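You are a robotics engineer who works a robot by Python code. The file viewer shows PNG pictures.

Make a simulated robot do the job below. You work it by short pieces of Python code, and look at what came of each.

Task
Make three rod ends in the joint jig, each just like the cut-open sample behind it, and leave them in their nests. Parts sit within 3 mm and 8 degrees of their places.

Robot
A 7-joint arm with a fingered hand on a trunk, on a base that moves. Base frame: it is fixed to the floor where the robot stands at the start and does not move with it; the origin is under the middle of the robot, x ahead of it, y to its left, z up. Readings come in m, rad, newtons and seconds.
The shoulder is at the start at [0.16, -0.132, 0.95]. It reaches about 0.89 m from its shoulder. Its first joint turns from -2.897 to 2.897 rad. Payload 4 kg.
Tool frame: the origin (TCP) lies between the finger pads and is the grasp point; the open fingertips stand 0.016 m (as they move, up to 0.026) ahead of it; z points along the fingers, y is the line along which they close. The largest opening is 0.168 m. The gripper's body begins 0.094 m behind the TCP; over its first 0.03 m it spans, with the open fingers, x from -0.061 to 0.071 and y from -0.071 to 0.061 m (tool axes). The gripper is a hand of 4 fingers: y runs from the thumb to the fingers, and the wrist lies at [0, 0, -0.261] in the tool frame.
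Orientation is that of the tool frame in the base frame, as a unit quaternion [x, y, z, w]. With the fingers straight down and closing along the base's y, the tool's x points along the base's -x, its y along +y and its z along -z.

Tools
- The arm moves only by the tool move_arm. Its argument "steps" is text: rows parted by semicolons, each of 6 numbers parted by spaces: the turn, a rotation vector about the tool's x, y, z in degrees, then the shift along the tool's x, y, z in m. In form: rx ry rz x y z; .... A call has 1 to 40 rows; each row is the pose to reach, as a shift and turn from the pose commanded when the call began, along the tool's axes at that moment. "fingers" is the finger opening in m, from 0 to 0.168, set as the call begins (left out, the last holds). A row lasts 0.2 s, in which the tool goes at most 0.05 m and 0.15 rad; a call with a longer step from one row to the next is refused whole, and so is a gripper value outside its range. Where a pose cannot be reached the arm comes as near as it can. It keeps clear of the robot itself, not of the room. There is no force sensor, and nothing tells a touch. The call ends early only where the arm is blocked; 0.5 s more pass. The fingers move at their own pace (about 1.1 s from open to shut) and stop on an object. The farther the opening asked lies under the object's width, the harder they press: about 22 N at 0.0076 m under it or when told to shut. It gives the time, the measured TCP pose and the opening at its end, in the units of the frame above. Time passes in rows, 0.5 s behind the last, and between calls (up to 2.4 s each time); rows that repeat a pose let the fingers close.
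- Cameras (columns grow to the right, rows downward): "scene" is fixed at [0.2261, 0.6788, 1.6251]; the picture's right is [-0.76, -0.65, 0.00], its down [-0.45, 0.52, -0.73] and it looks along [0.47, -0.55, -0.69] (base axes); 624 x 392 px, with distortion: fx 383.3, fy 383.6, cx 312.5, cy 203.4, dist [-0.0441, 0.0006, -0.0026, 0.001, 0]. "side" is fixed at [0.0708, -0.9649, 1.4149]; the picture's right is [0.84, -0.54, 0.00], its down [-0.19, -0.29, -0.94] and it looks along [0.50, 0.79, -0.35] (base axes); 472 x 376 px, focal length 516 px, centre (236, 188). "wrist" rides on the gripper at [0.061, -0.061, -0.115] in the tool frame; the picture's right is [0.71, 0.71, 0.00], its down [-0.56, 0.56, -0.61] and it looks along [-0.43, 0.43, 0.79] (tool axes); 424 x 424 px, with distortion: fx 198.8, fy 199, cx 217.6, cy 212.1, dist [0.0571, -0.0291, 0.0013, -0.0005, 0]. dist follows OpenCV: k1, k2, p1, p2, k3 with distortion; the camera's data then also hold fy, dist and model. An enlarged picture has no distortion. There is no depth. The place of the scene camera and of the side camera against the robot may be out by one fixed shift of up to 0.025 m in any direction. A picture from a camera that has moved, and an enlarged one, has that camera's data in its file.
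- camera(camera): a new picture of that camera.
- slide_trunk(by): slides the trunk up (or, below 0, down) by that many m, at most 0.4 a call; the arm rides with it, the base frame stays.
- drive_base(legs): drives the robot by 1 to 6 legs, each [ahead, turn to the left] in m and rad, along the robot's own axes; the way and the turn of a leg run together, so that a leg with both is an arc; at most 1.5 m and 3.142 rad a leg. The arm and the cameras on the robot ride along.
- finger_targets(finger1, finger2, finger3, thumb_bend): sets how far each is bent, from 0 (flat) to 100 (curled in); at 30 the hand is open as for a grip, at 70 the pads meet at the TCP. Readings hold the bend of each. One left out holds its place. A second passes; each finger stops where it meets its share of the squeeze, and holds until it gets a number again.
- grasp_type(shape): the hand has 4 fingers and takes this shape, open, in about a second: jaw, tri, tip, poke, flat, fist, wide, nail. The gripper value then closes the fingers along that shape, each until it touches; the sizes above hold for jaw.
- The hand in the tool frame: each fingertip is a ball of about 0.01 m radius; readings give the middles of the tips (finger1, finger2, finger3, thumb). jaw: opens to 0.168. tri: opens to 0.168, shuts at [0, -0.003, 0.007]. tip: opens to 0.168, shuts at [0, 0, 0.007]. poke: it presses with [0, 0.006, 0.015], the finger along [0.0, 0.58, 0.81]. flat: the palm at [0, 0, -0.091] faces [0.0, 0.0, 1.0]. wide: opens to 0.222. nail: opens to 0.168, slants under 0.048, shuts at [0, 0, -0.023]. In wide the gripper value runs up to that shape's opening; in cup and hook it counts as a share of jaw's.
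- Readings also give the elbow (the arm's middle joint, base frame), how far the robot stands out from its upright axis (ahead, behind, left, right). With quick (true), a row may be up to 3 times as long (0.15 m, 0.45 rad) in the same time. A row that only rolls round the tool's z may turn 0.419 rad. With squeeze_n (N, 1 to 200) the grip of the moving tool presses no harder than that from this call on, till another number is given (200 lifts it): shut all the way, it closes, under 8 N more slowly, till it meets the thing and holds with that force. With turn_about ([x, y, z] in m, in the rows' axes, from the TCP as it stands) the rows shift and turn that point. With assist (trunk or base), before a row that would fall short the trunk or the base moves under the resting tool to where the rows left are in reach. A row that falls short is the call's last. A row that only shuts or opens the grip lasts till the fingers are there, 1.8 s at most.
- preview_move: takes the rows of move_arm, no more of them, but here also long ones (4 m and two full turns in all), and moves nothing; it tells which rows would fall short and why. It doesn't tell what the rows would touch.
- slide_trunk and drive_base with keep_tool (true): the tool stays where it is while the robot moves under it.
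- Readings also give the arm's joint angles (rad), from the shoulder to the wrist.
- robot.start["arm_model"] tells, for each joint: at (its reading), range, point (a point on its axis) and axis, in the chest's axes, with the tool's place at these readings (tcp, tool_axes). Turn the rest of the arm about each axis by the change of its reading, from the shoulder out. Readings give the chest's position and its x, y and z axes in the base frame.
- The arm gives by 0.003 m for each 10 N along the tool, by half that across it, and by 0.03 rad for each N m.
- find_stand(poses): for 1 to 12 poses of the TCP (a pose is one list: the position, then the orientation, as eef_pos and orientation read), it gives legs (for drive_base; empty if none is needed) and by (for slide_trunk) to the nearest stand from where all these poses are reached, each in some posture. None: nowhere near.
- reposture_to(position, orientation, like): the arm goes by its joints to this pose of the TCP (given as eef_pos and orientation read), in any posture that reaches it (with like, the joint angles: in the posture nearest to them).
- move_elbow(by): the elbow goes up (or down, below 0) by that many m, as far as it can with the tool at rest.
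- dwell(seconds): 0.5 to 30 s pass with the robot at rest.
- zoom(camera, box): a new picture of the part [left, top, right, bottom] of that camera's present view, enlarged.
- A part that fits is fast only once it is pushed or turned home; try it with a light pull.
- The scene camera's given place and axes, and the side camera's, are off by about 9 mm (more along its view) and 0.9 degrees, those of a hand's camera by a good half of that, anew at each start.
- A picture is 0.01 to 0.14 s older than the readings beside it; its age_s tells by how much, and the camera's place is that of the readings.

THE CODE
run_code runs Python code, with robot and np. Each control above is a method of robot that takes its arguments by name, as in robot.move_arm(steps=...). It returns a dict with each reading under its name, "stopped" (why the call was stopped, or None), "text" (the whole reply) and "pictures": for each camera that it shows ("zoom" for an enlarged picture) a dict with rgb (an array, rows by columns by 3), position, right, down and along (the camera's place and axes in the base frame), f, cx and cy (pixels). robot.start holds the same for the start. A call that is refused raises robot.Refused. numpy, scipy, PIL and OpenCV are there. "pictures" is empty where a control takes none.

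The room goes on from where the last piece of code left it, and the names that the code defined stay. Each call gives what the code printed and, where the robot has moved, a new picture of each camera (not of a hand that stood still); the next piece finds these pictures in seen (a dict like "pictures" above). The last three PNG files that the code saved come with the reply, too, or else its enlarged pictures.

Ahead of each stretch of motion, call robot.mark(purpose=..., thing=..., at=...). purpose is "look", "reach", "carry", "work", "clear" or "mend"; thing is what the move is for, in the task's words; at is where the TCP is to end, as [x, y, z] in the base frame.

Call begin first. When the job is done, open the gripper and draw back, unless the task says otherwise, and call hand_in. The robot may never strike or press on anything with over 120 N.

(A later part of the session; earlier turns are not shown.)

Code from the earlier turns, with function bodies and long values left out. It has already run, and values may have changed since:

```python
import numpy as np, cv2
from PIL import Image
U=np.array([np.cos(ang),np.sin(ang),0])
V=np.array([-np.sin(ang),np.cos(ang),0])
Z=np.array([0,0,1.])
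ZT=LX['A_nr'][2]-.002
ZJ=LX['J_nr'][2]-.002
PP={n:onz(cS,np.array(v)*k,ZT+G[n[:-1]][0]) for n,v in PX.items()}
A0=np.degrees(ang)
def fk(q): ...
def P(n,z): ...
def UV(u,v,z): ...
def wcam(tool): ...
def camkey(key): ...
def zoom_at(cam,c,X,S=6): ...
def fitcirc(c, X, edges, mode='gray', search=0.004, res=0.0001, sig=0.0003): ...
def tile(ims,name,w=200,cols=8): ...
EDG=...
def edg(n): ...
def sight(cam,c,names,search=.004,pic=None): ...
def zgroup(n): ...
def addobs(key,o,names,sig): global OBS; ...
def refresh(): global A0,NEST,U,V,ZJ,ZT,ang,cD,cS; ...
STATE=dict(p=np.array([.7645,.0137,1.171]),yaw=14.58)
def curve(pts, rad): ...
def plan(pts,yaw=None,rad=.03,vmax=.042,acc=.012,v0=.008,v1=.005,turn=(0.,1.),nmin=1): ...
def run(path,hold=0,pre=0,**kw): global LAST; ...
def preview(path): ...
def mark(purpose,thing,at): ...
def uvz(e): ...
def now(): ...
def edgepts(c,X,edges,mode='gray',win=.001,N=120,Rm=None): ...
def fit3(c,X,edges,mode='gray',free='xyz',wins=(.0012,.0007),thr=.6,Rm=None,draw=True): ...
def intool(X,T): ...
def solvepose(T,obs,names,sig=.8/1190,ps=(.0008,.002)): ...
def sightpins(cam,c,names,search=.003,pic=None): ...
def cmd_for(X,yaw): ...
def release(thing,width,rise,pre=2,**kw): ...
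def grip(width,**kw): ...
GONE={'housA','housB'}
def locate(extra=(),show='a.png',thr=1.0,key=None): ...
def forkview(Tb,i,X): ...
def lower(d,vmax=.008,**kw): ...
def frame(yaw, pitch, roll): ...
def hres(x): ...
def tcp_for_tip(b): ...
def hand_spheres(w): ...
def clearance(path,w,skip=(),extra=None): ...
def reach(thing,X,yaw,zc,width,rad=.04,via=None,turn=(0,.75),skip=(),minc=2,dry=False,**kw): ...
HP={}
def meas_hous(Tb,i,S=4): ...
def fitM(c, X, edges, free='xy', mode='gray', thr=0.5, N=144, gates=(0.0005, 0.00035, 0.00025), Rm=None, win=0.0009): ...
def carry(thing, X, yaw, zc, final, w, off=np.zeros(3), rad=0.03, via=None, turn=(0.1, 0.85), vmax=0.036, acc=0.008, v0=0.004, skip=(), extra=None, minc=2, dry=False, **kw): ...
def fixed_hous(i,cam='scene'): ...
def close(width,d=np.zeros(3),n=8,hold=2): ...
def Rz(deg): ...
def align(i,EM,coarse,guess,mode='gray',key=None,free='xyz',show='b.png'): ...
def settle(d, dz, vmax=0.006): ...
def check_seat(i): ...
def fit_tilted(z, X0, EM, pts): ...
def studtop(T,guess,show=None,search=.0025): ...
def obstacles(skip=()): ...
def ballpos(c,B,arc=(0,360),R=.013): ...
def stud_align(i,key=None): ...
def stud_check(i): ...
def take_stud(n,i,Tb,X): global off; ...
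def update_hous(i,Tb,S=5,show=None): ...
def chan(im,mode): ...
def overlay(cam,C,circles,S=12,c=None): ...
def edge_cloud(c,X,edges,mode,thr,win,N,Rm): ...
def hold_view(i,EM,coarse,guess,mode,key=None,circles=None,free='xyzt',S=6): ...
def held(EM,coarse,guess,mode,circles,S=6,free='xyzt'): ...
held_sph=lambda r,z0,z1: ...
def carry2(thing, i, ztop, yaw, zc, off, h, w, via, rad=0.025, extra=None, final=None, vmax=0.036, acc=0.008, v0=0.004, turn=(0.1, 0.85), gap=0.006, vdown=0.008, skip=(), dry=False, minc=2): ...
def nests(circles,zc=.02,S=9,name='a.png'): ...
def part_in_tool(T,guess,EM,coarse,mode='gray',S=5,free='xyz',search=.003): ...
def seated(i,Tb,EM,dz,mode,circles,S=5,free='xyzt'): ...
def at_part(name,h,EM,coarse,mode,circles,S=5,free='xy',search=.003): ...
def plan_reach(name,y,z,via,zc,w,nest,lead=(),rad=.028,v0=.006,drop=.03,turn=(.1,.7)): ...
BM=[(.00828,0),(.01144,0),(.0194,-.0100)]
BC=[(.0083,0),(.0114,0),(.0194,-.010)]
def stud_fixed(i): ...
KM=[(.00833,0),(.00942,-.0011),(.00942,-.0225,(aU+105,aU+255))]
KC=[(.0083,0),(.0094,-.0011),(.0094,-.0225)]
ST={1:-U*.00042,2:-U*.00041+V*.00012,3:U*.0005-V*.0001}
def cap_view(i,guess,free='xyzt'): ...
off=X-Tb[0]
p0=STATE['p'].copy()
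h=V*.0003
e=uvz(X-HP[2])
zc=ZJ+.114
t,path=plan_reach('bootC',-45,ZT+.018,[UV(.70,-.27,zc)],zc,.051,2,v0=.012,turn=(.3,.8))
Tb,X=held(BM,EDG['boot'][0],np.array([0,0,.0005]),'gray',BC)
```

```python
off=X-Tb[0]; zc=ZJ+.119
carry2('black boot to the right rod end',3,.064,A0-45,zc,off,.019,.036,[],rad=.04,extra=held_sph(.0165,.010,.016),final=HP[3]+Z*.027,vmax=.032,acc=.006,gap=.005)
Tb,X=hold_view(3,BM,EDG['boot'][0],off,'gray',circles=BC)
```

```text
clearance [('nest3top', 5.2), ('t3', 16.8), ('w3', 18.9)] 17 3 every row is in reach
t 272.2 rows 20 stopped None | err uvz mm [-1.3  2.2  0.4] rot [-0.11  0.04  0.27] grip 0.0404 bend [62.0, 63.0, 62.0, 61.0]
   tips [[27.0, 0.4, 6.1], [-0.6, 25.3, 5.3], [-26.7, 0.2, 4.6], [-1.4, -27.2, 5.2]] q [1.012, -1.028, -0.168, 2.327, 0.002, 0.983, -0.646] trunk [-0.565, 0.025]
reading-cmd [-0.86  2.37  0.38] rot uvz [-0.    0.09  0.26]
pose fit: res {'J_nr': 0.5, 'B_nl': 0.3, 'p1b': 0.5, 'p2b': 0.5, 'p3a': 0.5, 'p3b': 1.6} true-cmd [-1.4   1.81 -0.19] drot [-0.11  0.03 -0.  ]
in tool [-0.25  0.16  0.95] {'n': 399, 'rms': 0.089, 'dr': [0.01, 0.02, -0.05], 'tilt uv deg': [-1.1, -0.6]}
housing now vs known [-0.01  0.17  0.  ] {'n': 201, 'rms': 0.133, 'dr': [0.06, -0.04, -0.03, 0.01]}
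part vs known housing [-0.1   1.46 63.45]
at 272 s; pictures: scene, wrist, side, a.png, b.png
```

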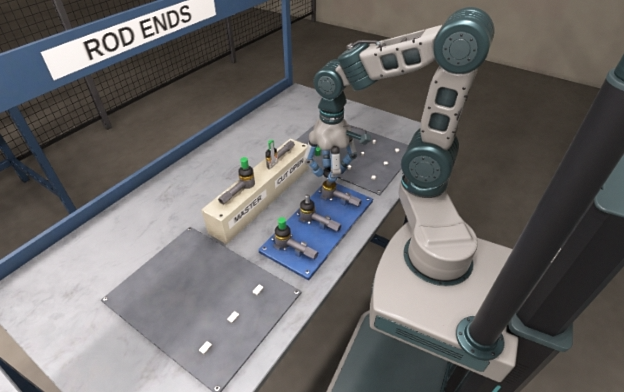

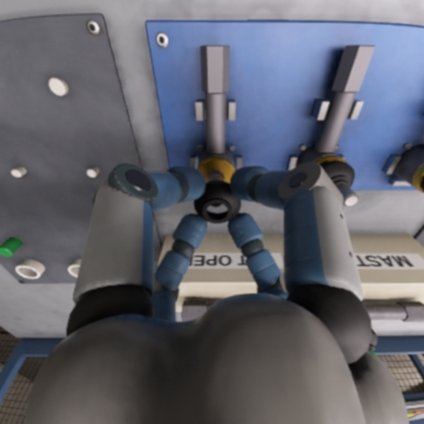

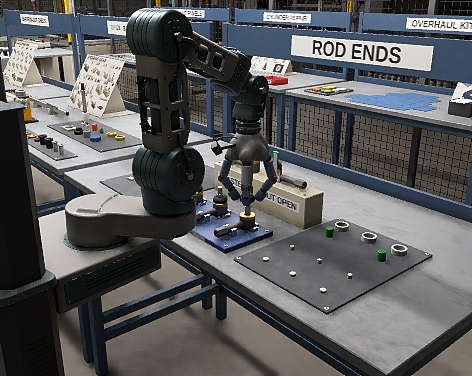

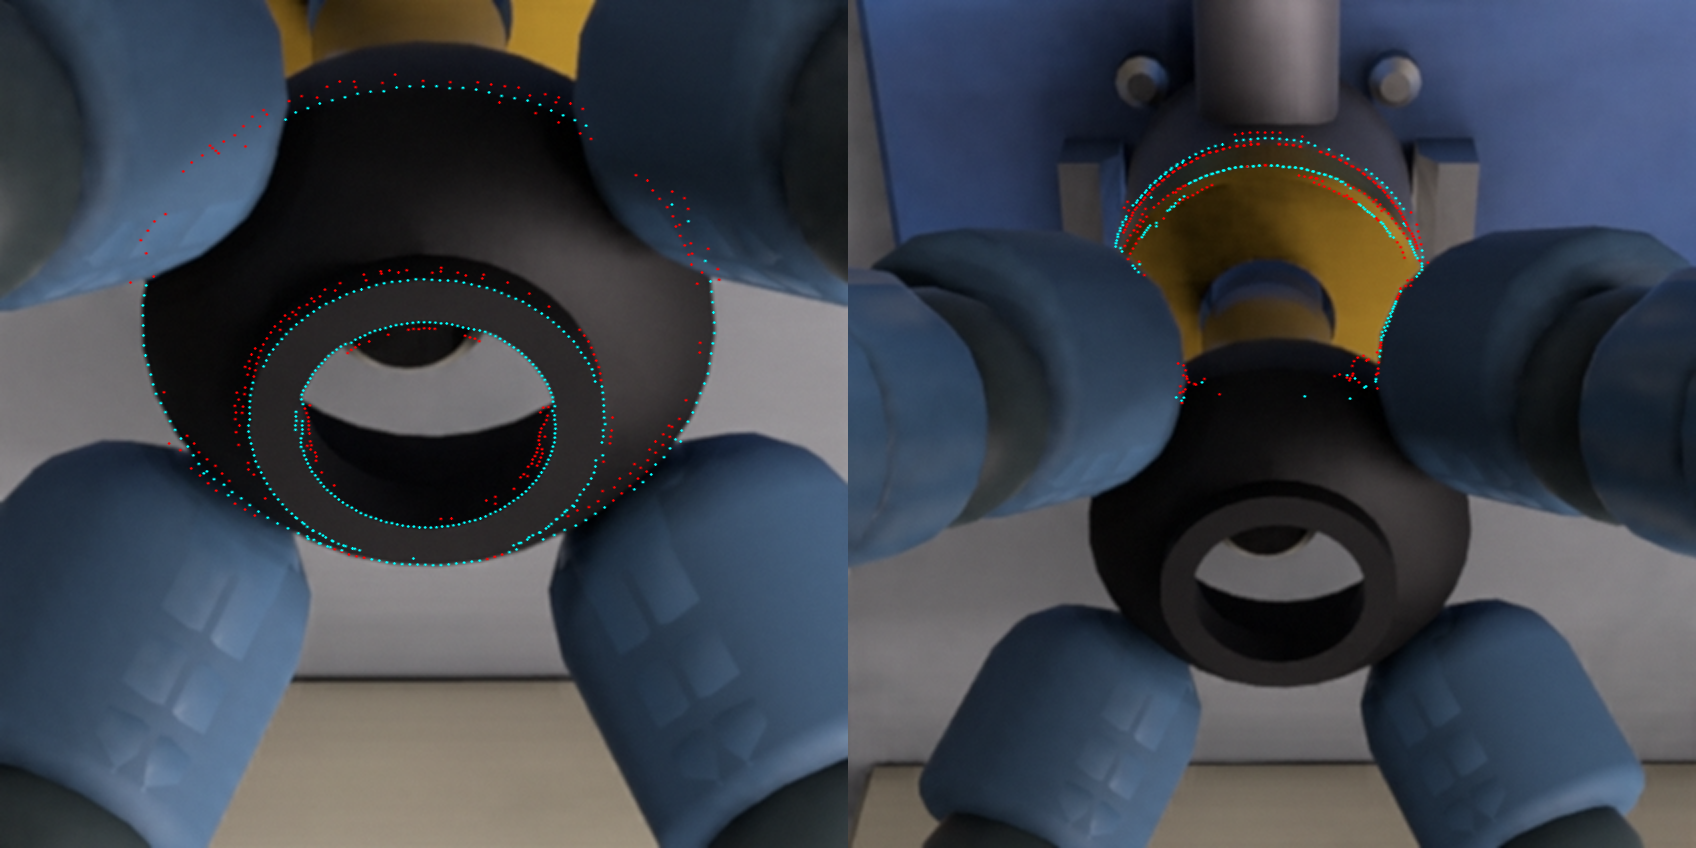

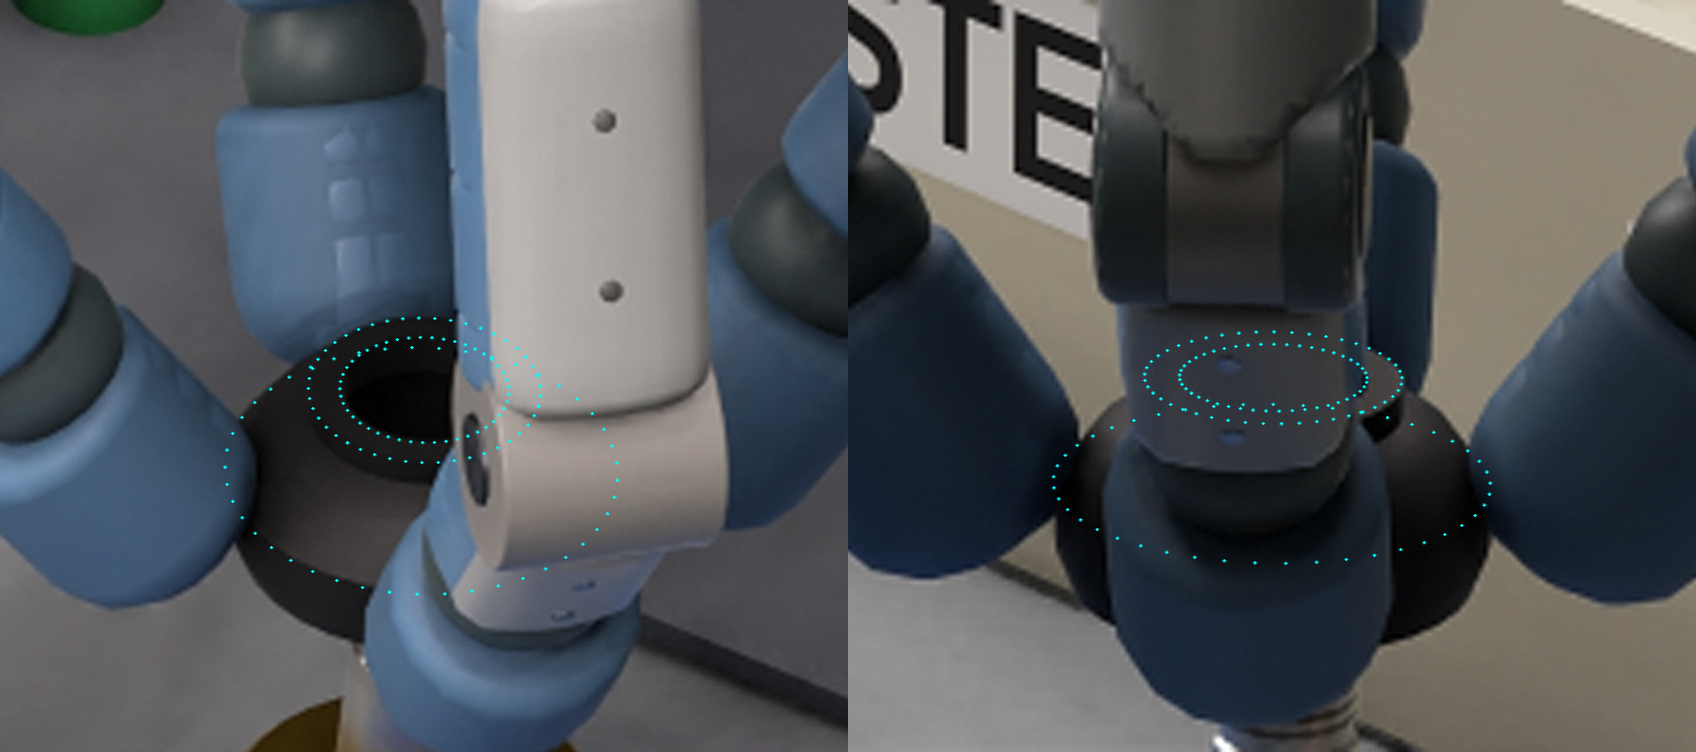

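```python
off=X-Tb[0]
p0=STATE['p'].copy()
run([(p0+(U*.1+V*b-Z*d)*1e-3,STATE['yaw']) for b,d in((-.9,3),(-1,8.5),(-.9,15),(-.8,21.5),(-.7,27.5),(-.6,32.3),(-.6,35.8),(-.6,37.7))])
Tb,X=hold_view(3,BM,EDG['boot'][0],off,'gray',circles=BC)
e=uvz(X-HP[3])
if np.hypot(e[0],e[1])<1.1 and e[2]<27.6:
    release('black boot on the right rod end',.051,.022,pre=2)
    Tb=locate(show=None); X=seated(3,Tb,BM,.027,'gray',BC)
    S3,im=studtop(Tb,HP[3]+Z*.0497-Tb[0]); print('stud top vs housing',uvz(S3-HP[3]))
    for nm in('capB','capC'):
      for y in(-60,-55,-50,-45,-40,-35):
        t=cmd_for(P(nm,ZT+.0205),A0+y); print(nm,y,clearance([(t+Z*.09,A0+y),(t,A0+y)],.035,[nm]))
```

```text
t 274.3 rows 8 stopped None | err uvz mm [-1.8  1.3  1.9] rot [0.   0.   0.27] grip 0.0393 bend [62.0, 63.0, 62.0, 61.0]
   tips [[26.6, -0.2, 5.6], [-0.6, 25.3, 5.3], [-25.7, 0.5, 5.3], [-1.4, -27.2, 5.2]] q [1.009, -1.016, -0.086, 2.393, 0.002, 0.834, -0.654] trunk [-0.565, 0.025]
reading-cmd [-0.67  0.2   1.84] rot uvz [-0.03 -0.01  0.14]
pose fit: res {'J_nr': 0.1, 'B_nl': 0.2, 'p3a': 0.5} true-cmd [-1.21  0.63  1.06] drot [-0.02 -0.01  0.11]
in tool [-0.27  0.24  1.07] {'n': 390, 'rms': 0.086, 'dr': [0.01, 0.02, -0.04], 'tilt uv deg': [-0.3, -0.0]}
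housing now vs known [0.12 0.2  0.  ] {'n': 111, 'rms': 0.117, 'dr': [-0.03, -0.09, 0.01, 0.03]}
part vs known housing [ 0.19 -0.24 27.13]
t 276.2 rows 4 stopped None | err uvz mm [-0.6  0.9 -0.3] rot [0.   0.   0.27] grip 0.0508 bend [58.0, 58.0, 58.0, 58.0]
   tips [[34.5, 0.3, 7.3], [-0.1, 35.1, 7.1], [-35.0, -0.3, 6.7], [-0.3, -34.4, 5.7]] q [1.009, -1.016, -0.138, 2.358, 0.002, 0.923, -0.654] trunk [-0.565, 0.025]
reading-cmd [-1.03  0.3   1.08] rot uvz [-0.1   0.02  0.2 ]
pose fit: res {'J_nr': 0.6, 'B_nl': 0.1, 'p3a': 0.9, 'p3b': 1.8} true-cmd [-1.21  0.74  0.66] drot [0.   0.03 0.08]
part vs housing [ 0.25 -0.08 26.85] {'n': 372, 'rms': 0.086, 'dr': [0.02, 0.05, -0.03], 'tilt uv deg': [0.2, -0.0]}
stud top in tool [0.18 0.49 2.04] {'n': 70, 'rms': 0.092, 'dr': [0.03]}
stud top vs housing [ 0.63  0.12 49.7 ]
capB -60 [('studA_holder', 0.2), ('block', 8.9), ('samples', 22.8)]
capB -55 [('studA_holder', 2.1), ('block', 14.3), ('samples', 23.0)]
capB -50 [('studA_holder', 4.4), ('block', 16.7), ('samples', 23.8)]
capB -45 [('studA_holder', 6.8), ('block', 12.6), ('samples', 24.3)]
capB -40 [('block', 8.9), ('studA_holder', 9.5), ('samples', 23.4)]
capB -35 [('block', 5.5), ('studA_holder', 8.6), ('samples', 22.9)]
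capC -60 [('studC_holder', 8.2), ('studB_holder', 36.1), ('t3', 69.6)]
capC -55 [('studC_holder', 10.7), ('studB_holder', 34.4), ('t3', 73.3)]
capC -50 [('studC_holder', 12.8), ('studB_holder', 32.9), ('t3', 76.9)]
capC -45 [('studC_holder', 10.1), ('studB_holder', 31.8), ('t2', 79.9)]
capC -40 [('studC_holder', 7.6), ('studB_holder', 31.1), ('t2', 78.6)]
capC -35 [('studC_holder', 5.2), ('studB_holder', 31.1), ('t3', 77.3)]
at 276 s; pictures: scene, wrist, side, a.png, b.png
```

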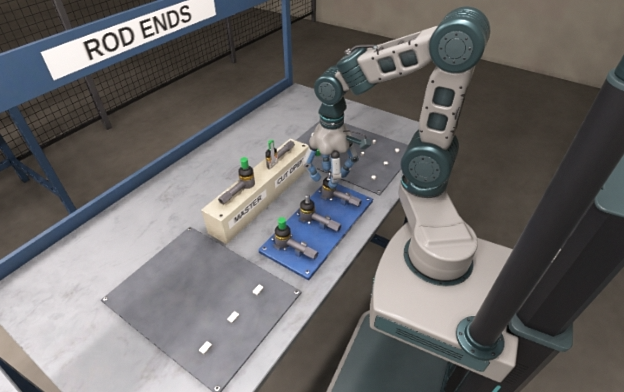

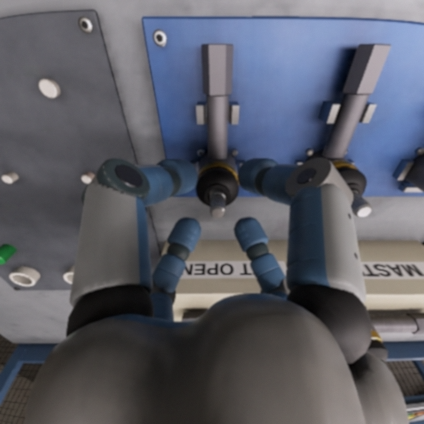

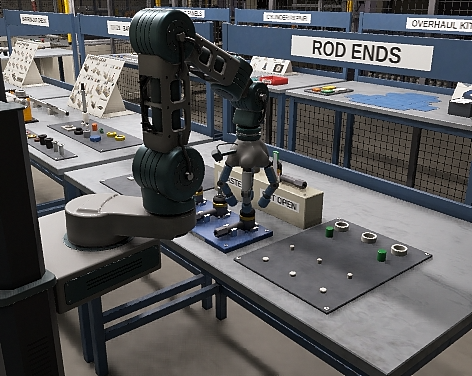

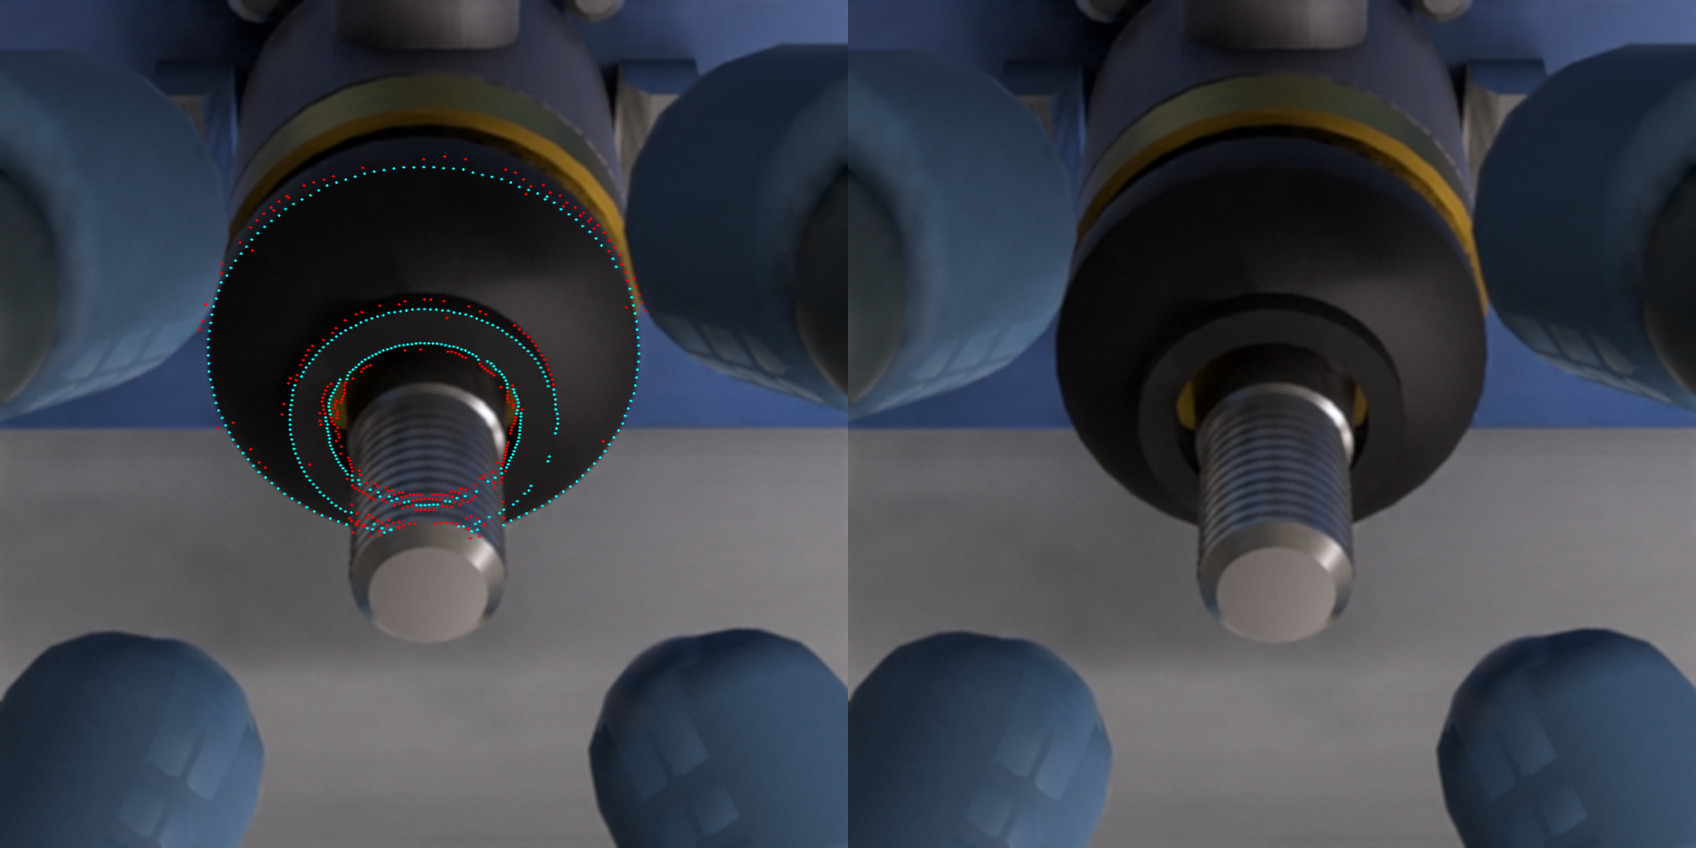

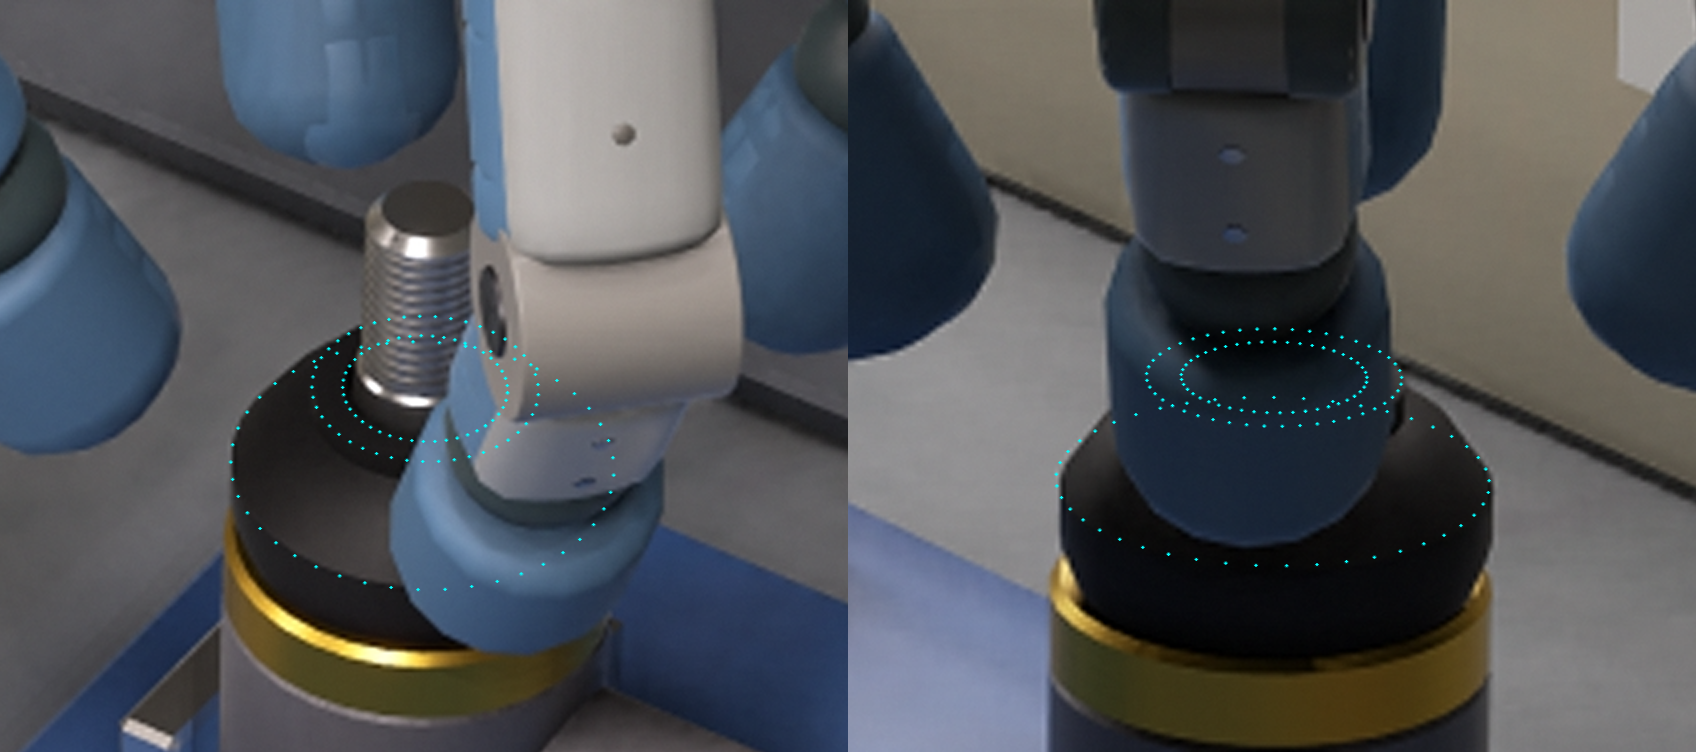

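```python
ST[3]=U*.0006+V*.0001
ims=[]
for nm in('capB','capC'):
    G=P(nm,ZT+.0225)
    for cam,c,S in(('side',camkey('side'),24),('scene',camkey('scene'),24),('wrist',wcam(Tb),6)):
        try:
            z=zoom_at(cam,c,G-Z*.008,S); d=z['position']-G; a0=np.degrees(np.arctan2(d[1],d[0]))
            EMx=[(.00833,0),(.00942,-.0011),(.00942,-.0225,(a0-70,a0+70))]; sols=[]
            for du in(-1,0,1,2):
                for dv in(-2,-1,0,1):
                    try: sols.append(fitM(z,G+(U*du+V*dv)*1e-3,EMx,'xy','green',thr=.6,N=60,gates=(.0007,.0004,.0003)))
                    except Exception: pass
            Y,inf,im=max(sols,key=lambda s:s[1]['n']*(.25-min(s[1]['rms'],.24))); print(nm,cam,uvz(Y-G),inf)
            h,w=im.shape[:2]; ims.append(im[h//2-280:h//2+280,w//2-280:w//2+280])
        except Exception as ex: print(nm,cam,'no view'); ims.append(np.zeros((560,560,3),np.uint8))
Image.fromarray(np.vstack([np.hstack(ims[:3]),np.hstack(ims[3:])])).save('a.png')
```

```text
capB side [ 1.3  -1.26  0.  ] {'n': 166, 'rms': 0.114, 'dr': [-0.0, 0.05, -0.1]}
capB scene [ 1.31 -1.58  0.  ] {'n': 73, 'rms': 0.059, 'dr': [0.04, 0.05, -0.01]}
capB wrist no view
capC side [ 0.75 -0.77  0.  ] {'n': 167, 'rms': 0.119, 'dr': [0.0, 0.03, -0.11]}
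numpy/_core/fromnumeric.py:3860: RuntimeWarning: Mean of empty slice.
  return _methods._mean(a, axis=axis, dtype=dtype,
numpy/_core/_methods.py:144: RuntimeWarning: invalid value encountered in scalar divide
  ret = ret.dtype.type(ret / rcount)
capC scene [-1. -2.  0.] {'n': 0, 'rms': nan, 'dr': [None, None, None]}
capC wrist no view
at 276 s; pictures: a.png
```

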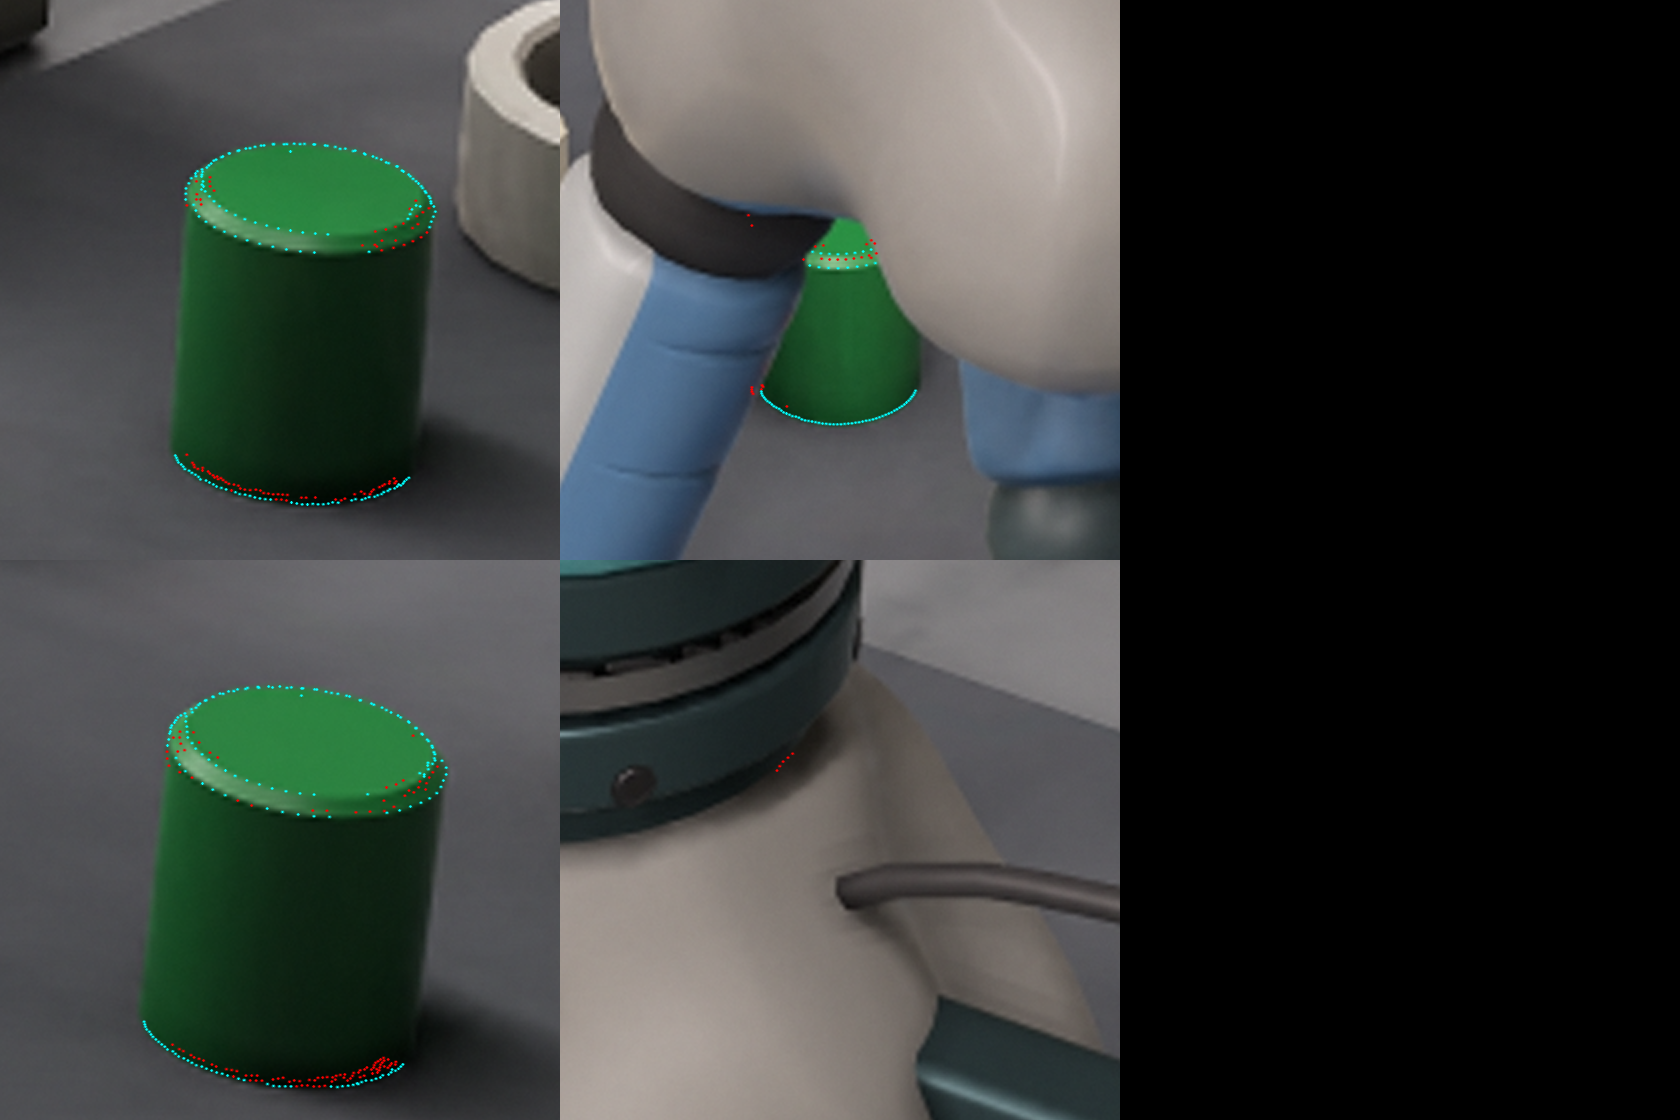

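```python
for nm,d in(('capB',(1.3,-1.45)),('capC',(.65,-.95))):
    q=np.array(PP[nm],float); q[:2]+=((U*d[0]+V*d[1])*1e-3)[:2]; PP[nm]=q
zc=ZJ+.114
t,path=plan_reach('capC',-48,ZT+.0210,[UV(.79,-.27,zc)],zc,.035,3,v0=.012,turn=(.3,.8))
mark('reach','green cap',t); run(path,fingers=.035)
Tb,X=at_part('capC',.0225,KM,EDG['cap'][0],'green',KC,S=6)
```

```text
every row is in reach 14 [('studC_holder', 11.8), ('studB_holder', 33.2), ('shank3', 36.9)]
[('nest3top', 4.5), ('nest3', 6.7), ('studC_holder', 11.8)]
t 279.5 rows 14 stopped None | err uvz mm [-1.7 -0.  -0.1] rot [0.25 0.03 0.22] grip 0.0354 bend [62.0, 62.0, 62.0, 62.0]
   tips [[26.8, -0.2, 6.9], [0.9, 27.1, 6.2], [-26.8, -0.2, 6.9], [-0.4, -27.2, 7.0]] q [1.145, -0.433, 0.78, 1.292, -0.009, 1.072, -1.312] trunk [-0.565, 0.025]
reading-cmd [-1.06  0.9  -0.65] rot uvz [ 0.2  -0.1   0.29]
pose fit: res {'B_fl': 0.1} true-cmd [-1.16  0.24 -0.32] drot [ 0.   -0.   -0.03]
in tool [0.2  0.85 2.12] {'n': 475, 'rms': 0.108, 'dr': [0.04, 0.04, -0.0]}
part vs known [0.24 0.47 0.  ] | part - TCP uvz [0.2  0.85 2.12] TCP over tray 20.4
at 279 s; pictures: scene, wrist, side, a.png, b.png
```

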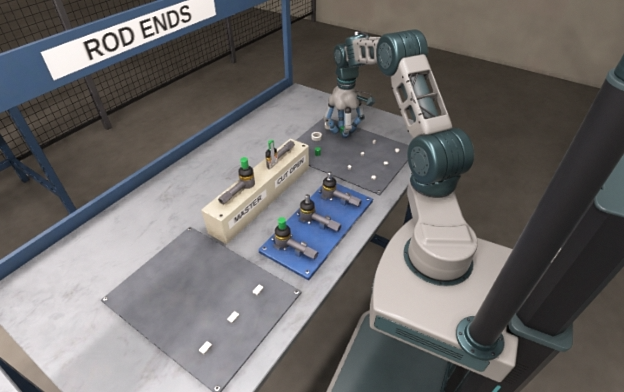

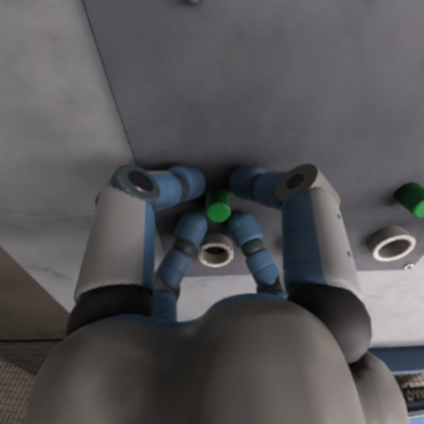

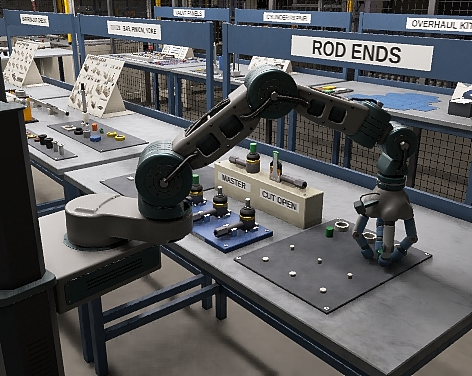

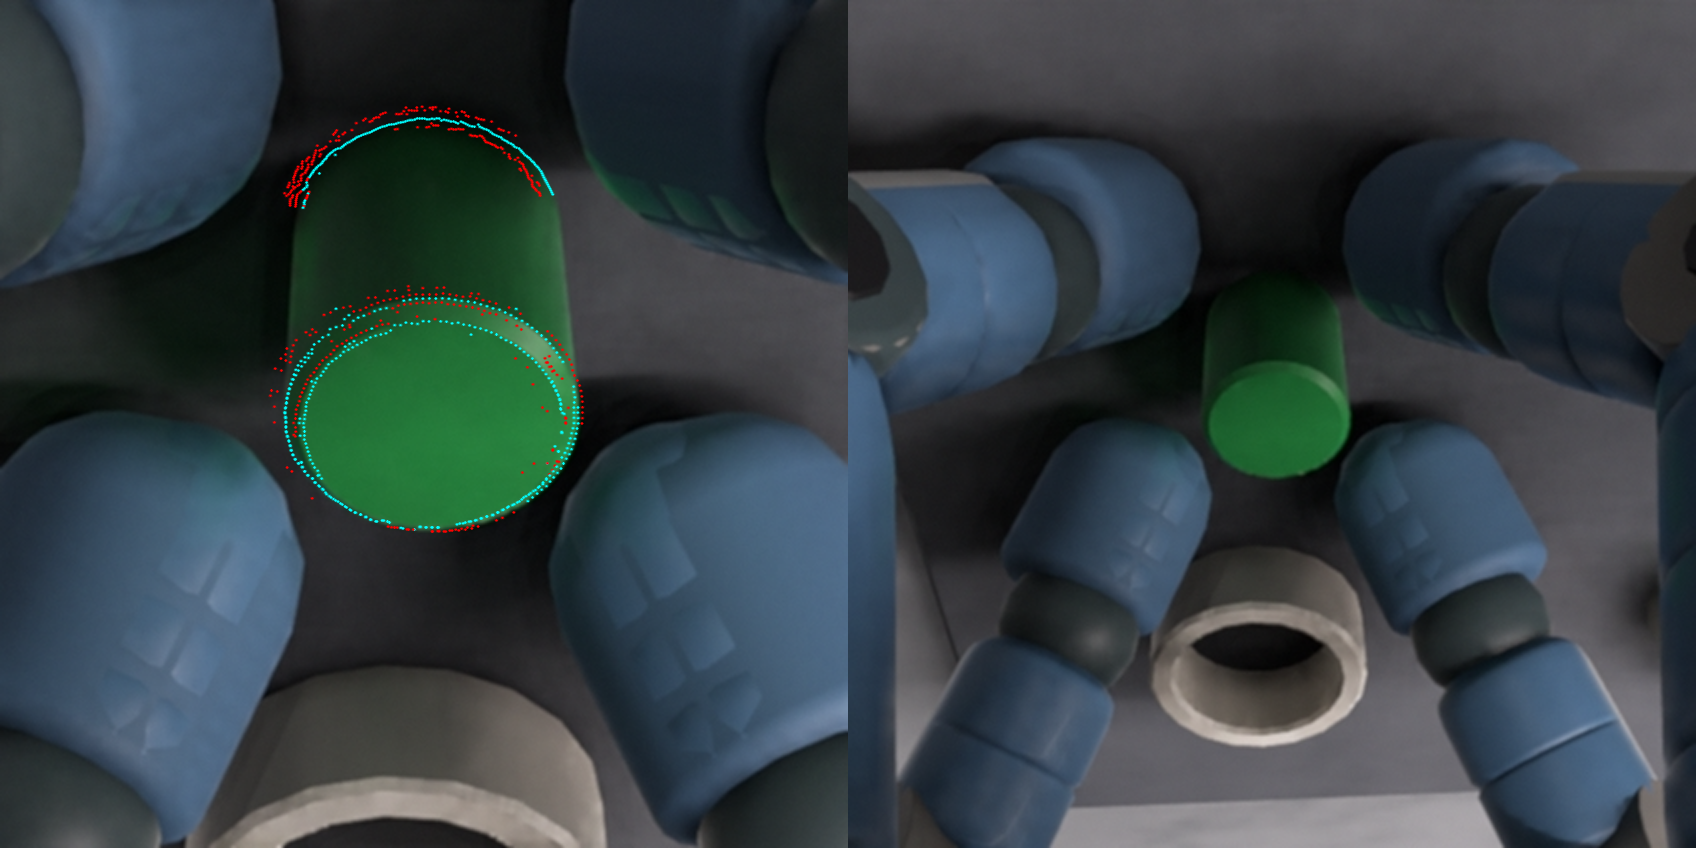

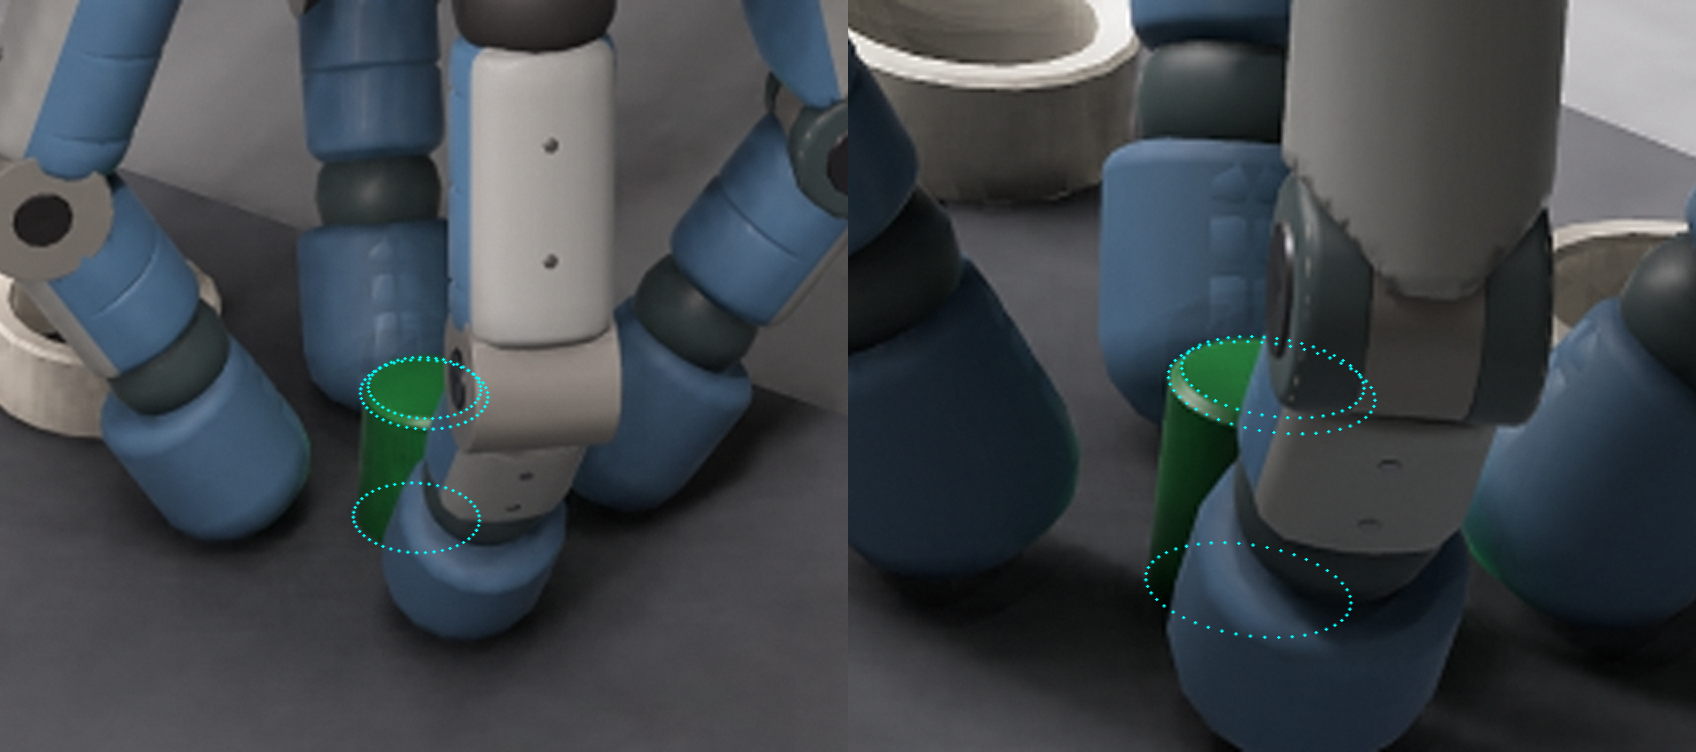

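```python
close(.009,V*.0005,n=4,hold=4)
GONE.add('capC')
mark('carry','green cap to the middle rod end',HP[2]+Z*.051)
run(plan([STATE['p']+Z*.014],vmax=.008,acc=.004,v0=.003,v1=.006))
Tb,X=held(KM,EDG['cap'][0],U*.0003+V*.0003+Z*.0025,'green',KC,free='xyt')
```

```text
t 281.0 rows 5 stopped None | err uvz mm [-1.6  0.6 -0.5] rot [0.25 0.03 0.22] grip 0.0167 bend [67.0, 67.0, 67.0, 66.0]
   tips [[17.0, -0.2, 6.2], [-0.6, 18.2, 4.9], [-17.4, 0.4, 6.0], [0.1, -15.7, 6.2]] q [1.145, -0.435, 0.78, 1.292, -0.009, 1.072, -1.311] trunk [-0.565, 0.025]
t 281.9 rows 3 stopped None | err uvz mm [-1.   0.5 -0.3] rot [ 0.21 -0.08  0.22] grip 0.0167 bend [67.0, 67.0, 67.0, 66.0]
   tips [[17.0, -0.2, 6.2], [-0.6, 18.2, 4.9], [-17.4, 0.4, 6.0], [0.1, -15.7, 6.2]] q [1.141, -0.431, 0.75, 1.288, -0.009, 1.103, -1.311] trunk [-0.565, 0.025]
reading-cmd [-0.3   0.93  0.4 ] rot uvz [ 0.21 -0.14  0.09]
pose fit: res {'B_fl': 0.3} true-cmd [-1.63  1.54  0.  ] drot [0.   0.01 0.1 ]
in tool [1.96 0.66 2.5 ] {'n': 429, 'rms': 0.123, 'dr': [-0.0, 0.03, -0.04], 'tilt uv deg': [-2.6, -2.9]}
part over tray 37.2
at 282 s; pictures: scene, wrist, side, a.png, b.png
```

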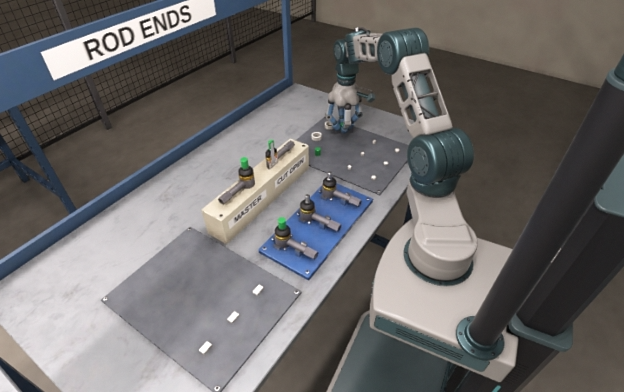

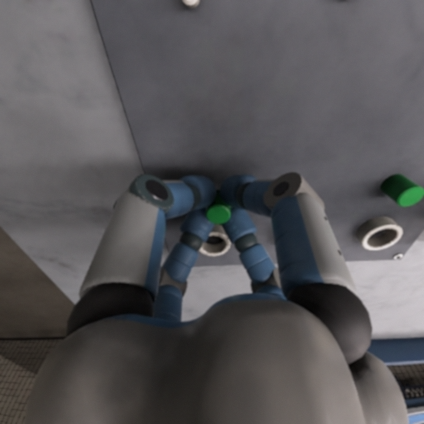

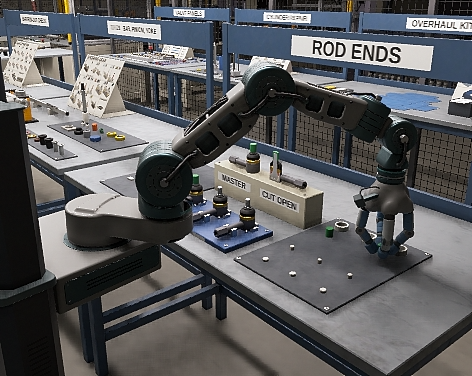

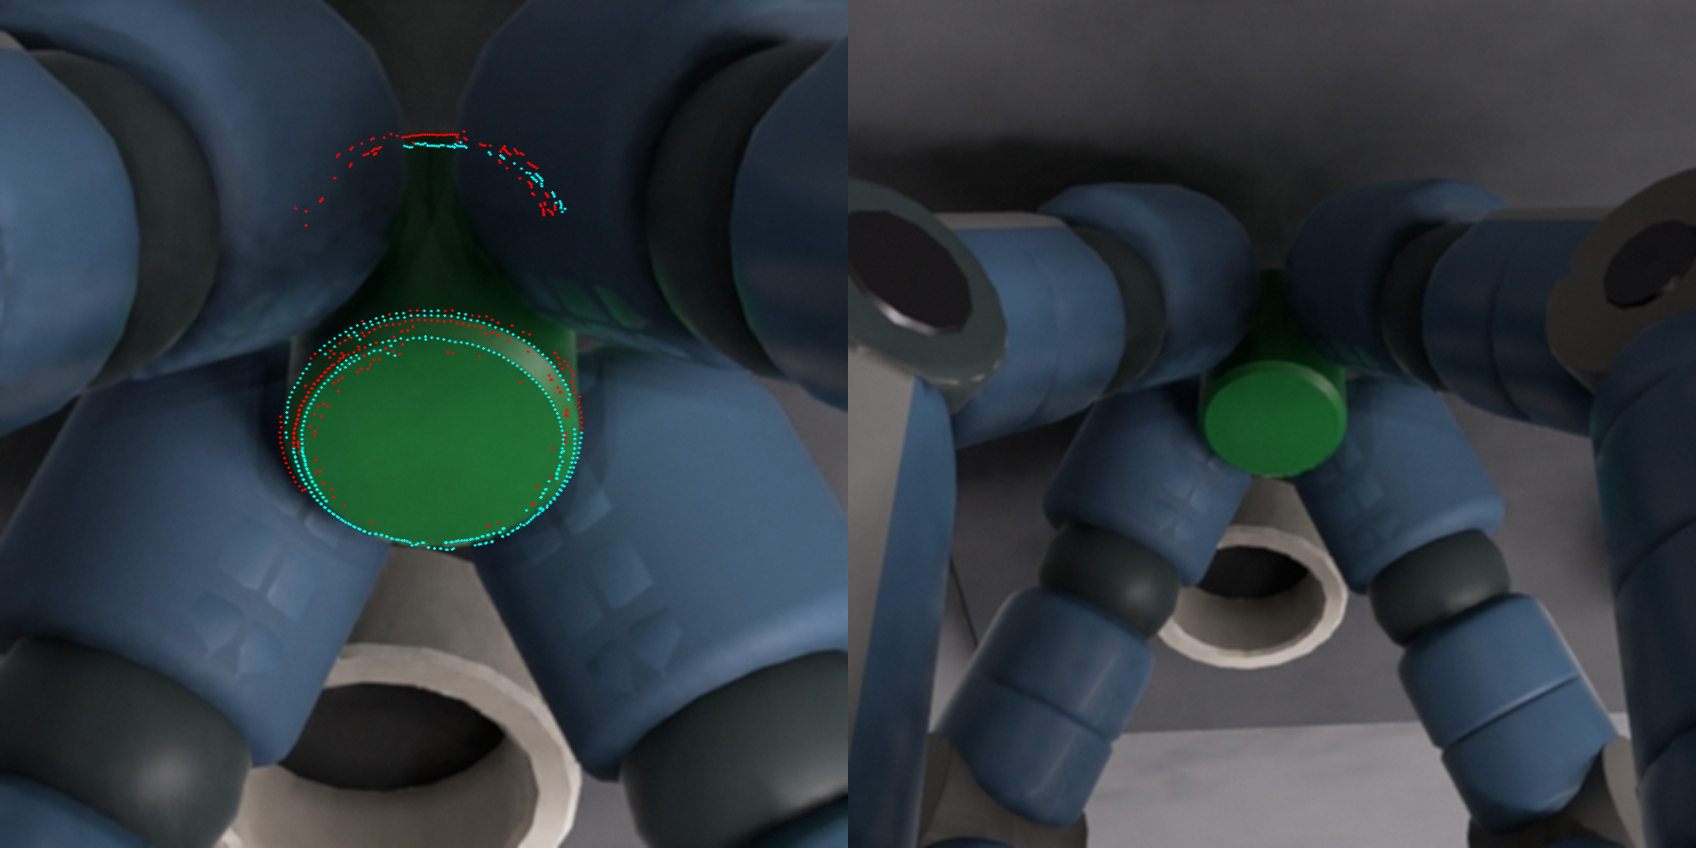

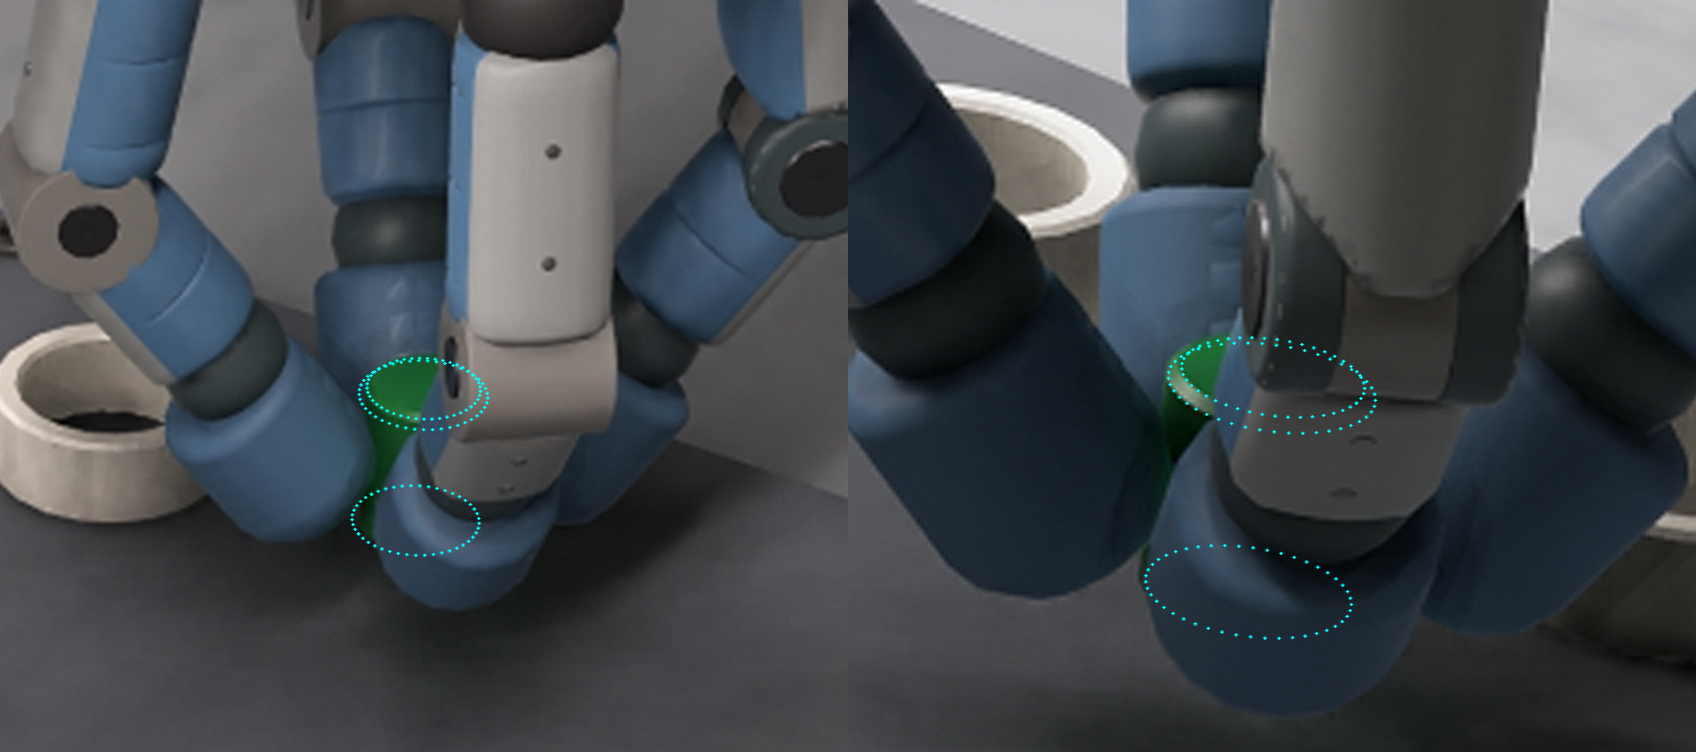

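```python
off=Rz(3)@(U*.0014+V*.0007)+Z*.0032; zc=ZJ+.121
carry2('green cap to the middle rod end',2,.0760,A0-45,zc,off-ST[2],.0225,.017,[UV(.765,-.20,zc)],rad=.04,extra=held_sph(.0065,.010,.016),final=HP[2]+Z*.050,vmax=.036,acc=.007,gap=.0035)
Tb,X=cap_view(2,off)
```

```text
clearance [('nest2top', 3.5), ('studC_holder', 21.3), ('nest3top', 22.5)] 19 0 every row is in reach
t 286.1 rows 19 stopped None | err uvz mm [-1.6  1.3 -0.2] rot [ 0.29  0.14 -0.09] grip 0.0164 bend [67.0, 66.0, 67.0, 66.0]
   tips [[17.0, -0.2, 6.2], [0.2, 18.3, 5.5], [-16.3, -0.3, 6.6], [0.1, -15.7, 6.2]] q [0.733, -1.079, -0.223, 2.342, -0.007, 1.021, -0.304] trunk [-0.565, 0.025]
reading-cmd [-2.37 -0.46 -0.14] rot uvz [ 0.2   0.03 -0.02]
pose fit: res {'J_nl': 0.3, 'J_nr': 0.7, 'S_l': 0.5, 'p1b': 0.5, 'p2a': 0.3, 'p3a': 0.9} true-cmd [-1.72  0.74  0.71] drot [-0.07  0.04 -0.11]
in tool [0.12 1.2  5.04] {'n': 469, 'rms': 0.117, 'dr': [0.0, 0.01, -0.03], 'tilt uv deg': [-0.3, -0.7]}
in tool [1.45 1.05 3.2 ] {'n': 378, 'rms': 0.111, 'dr': [0.04, 0.02, 0.05], 'tilt uv deg': [0.1, 1.2]}
cap vs stud axis: free z [-1.96  0.67 78.25]  z as guessed [-0.64  0.52 76.41]
at 286 s; pictures: scene, wrist, side, a.png, b.png
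```

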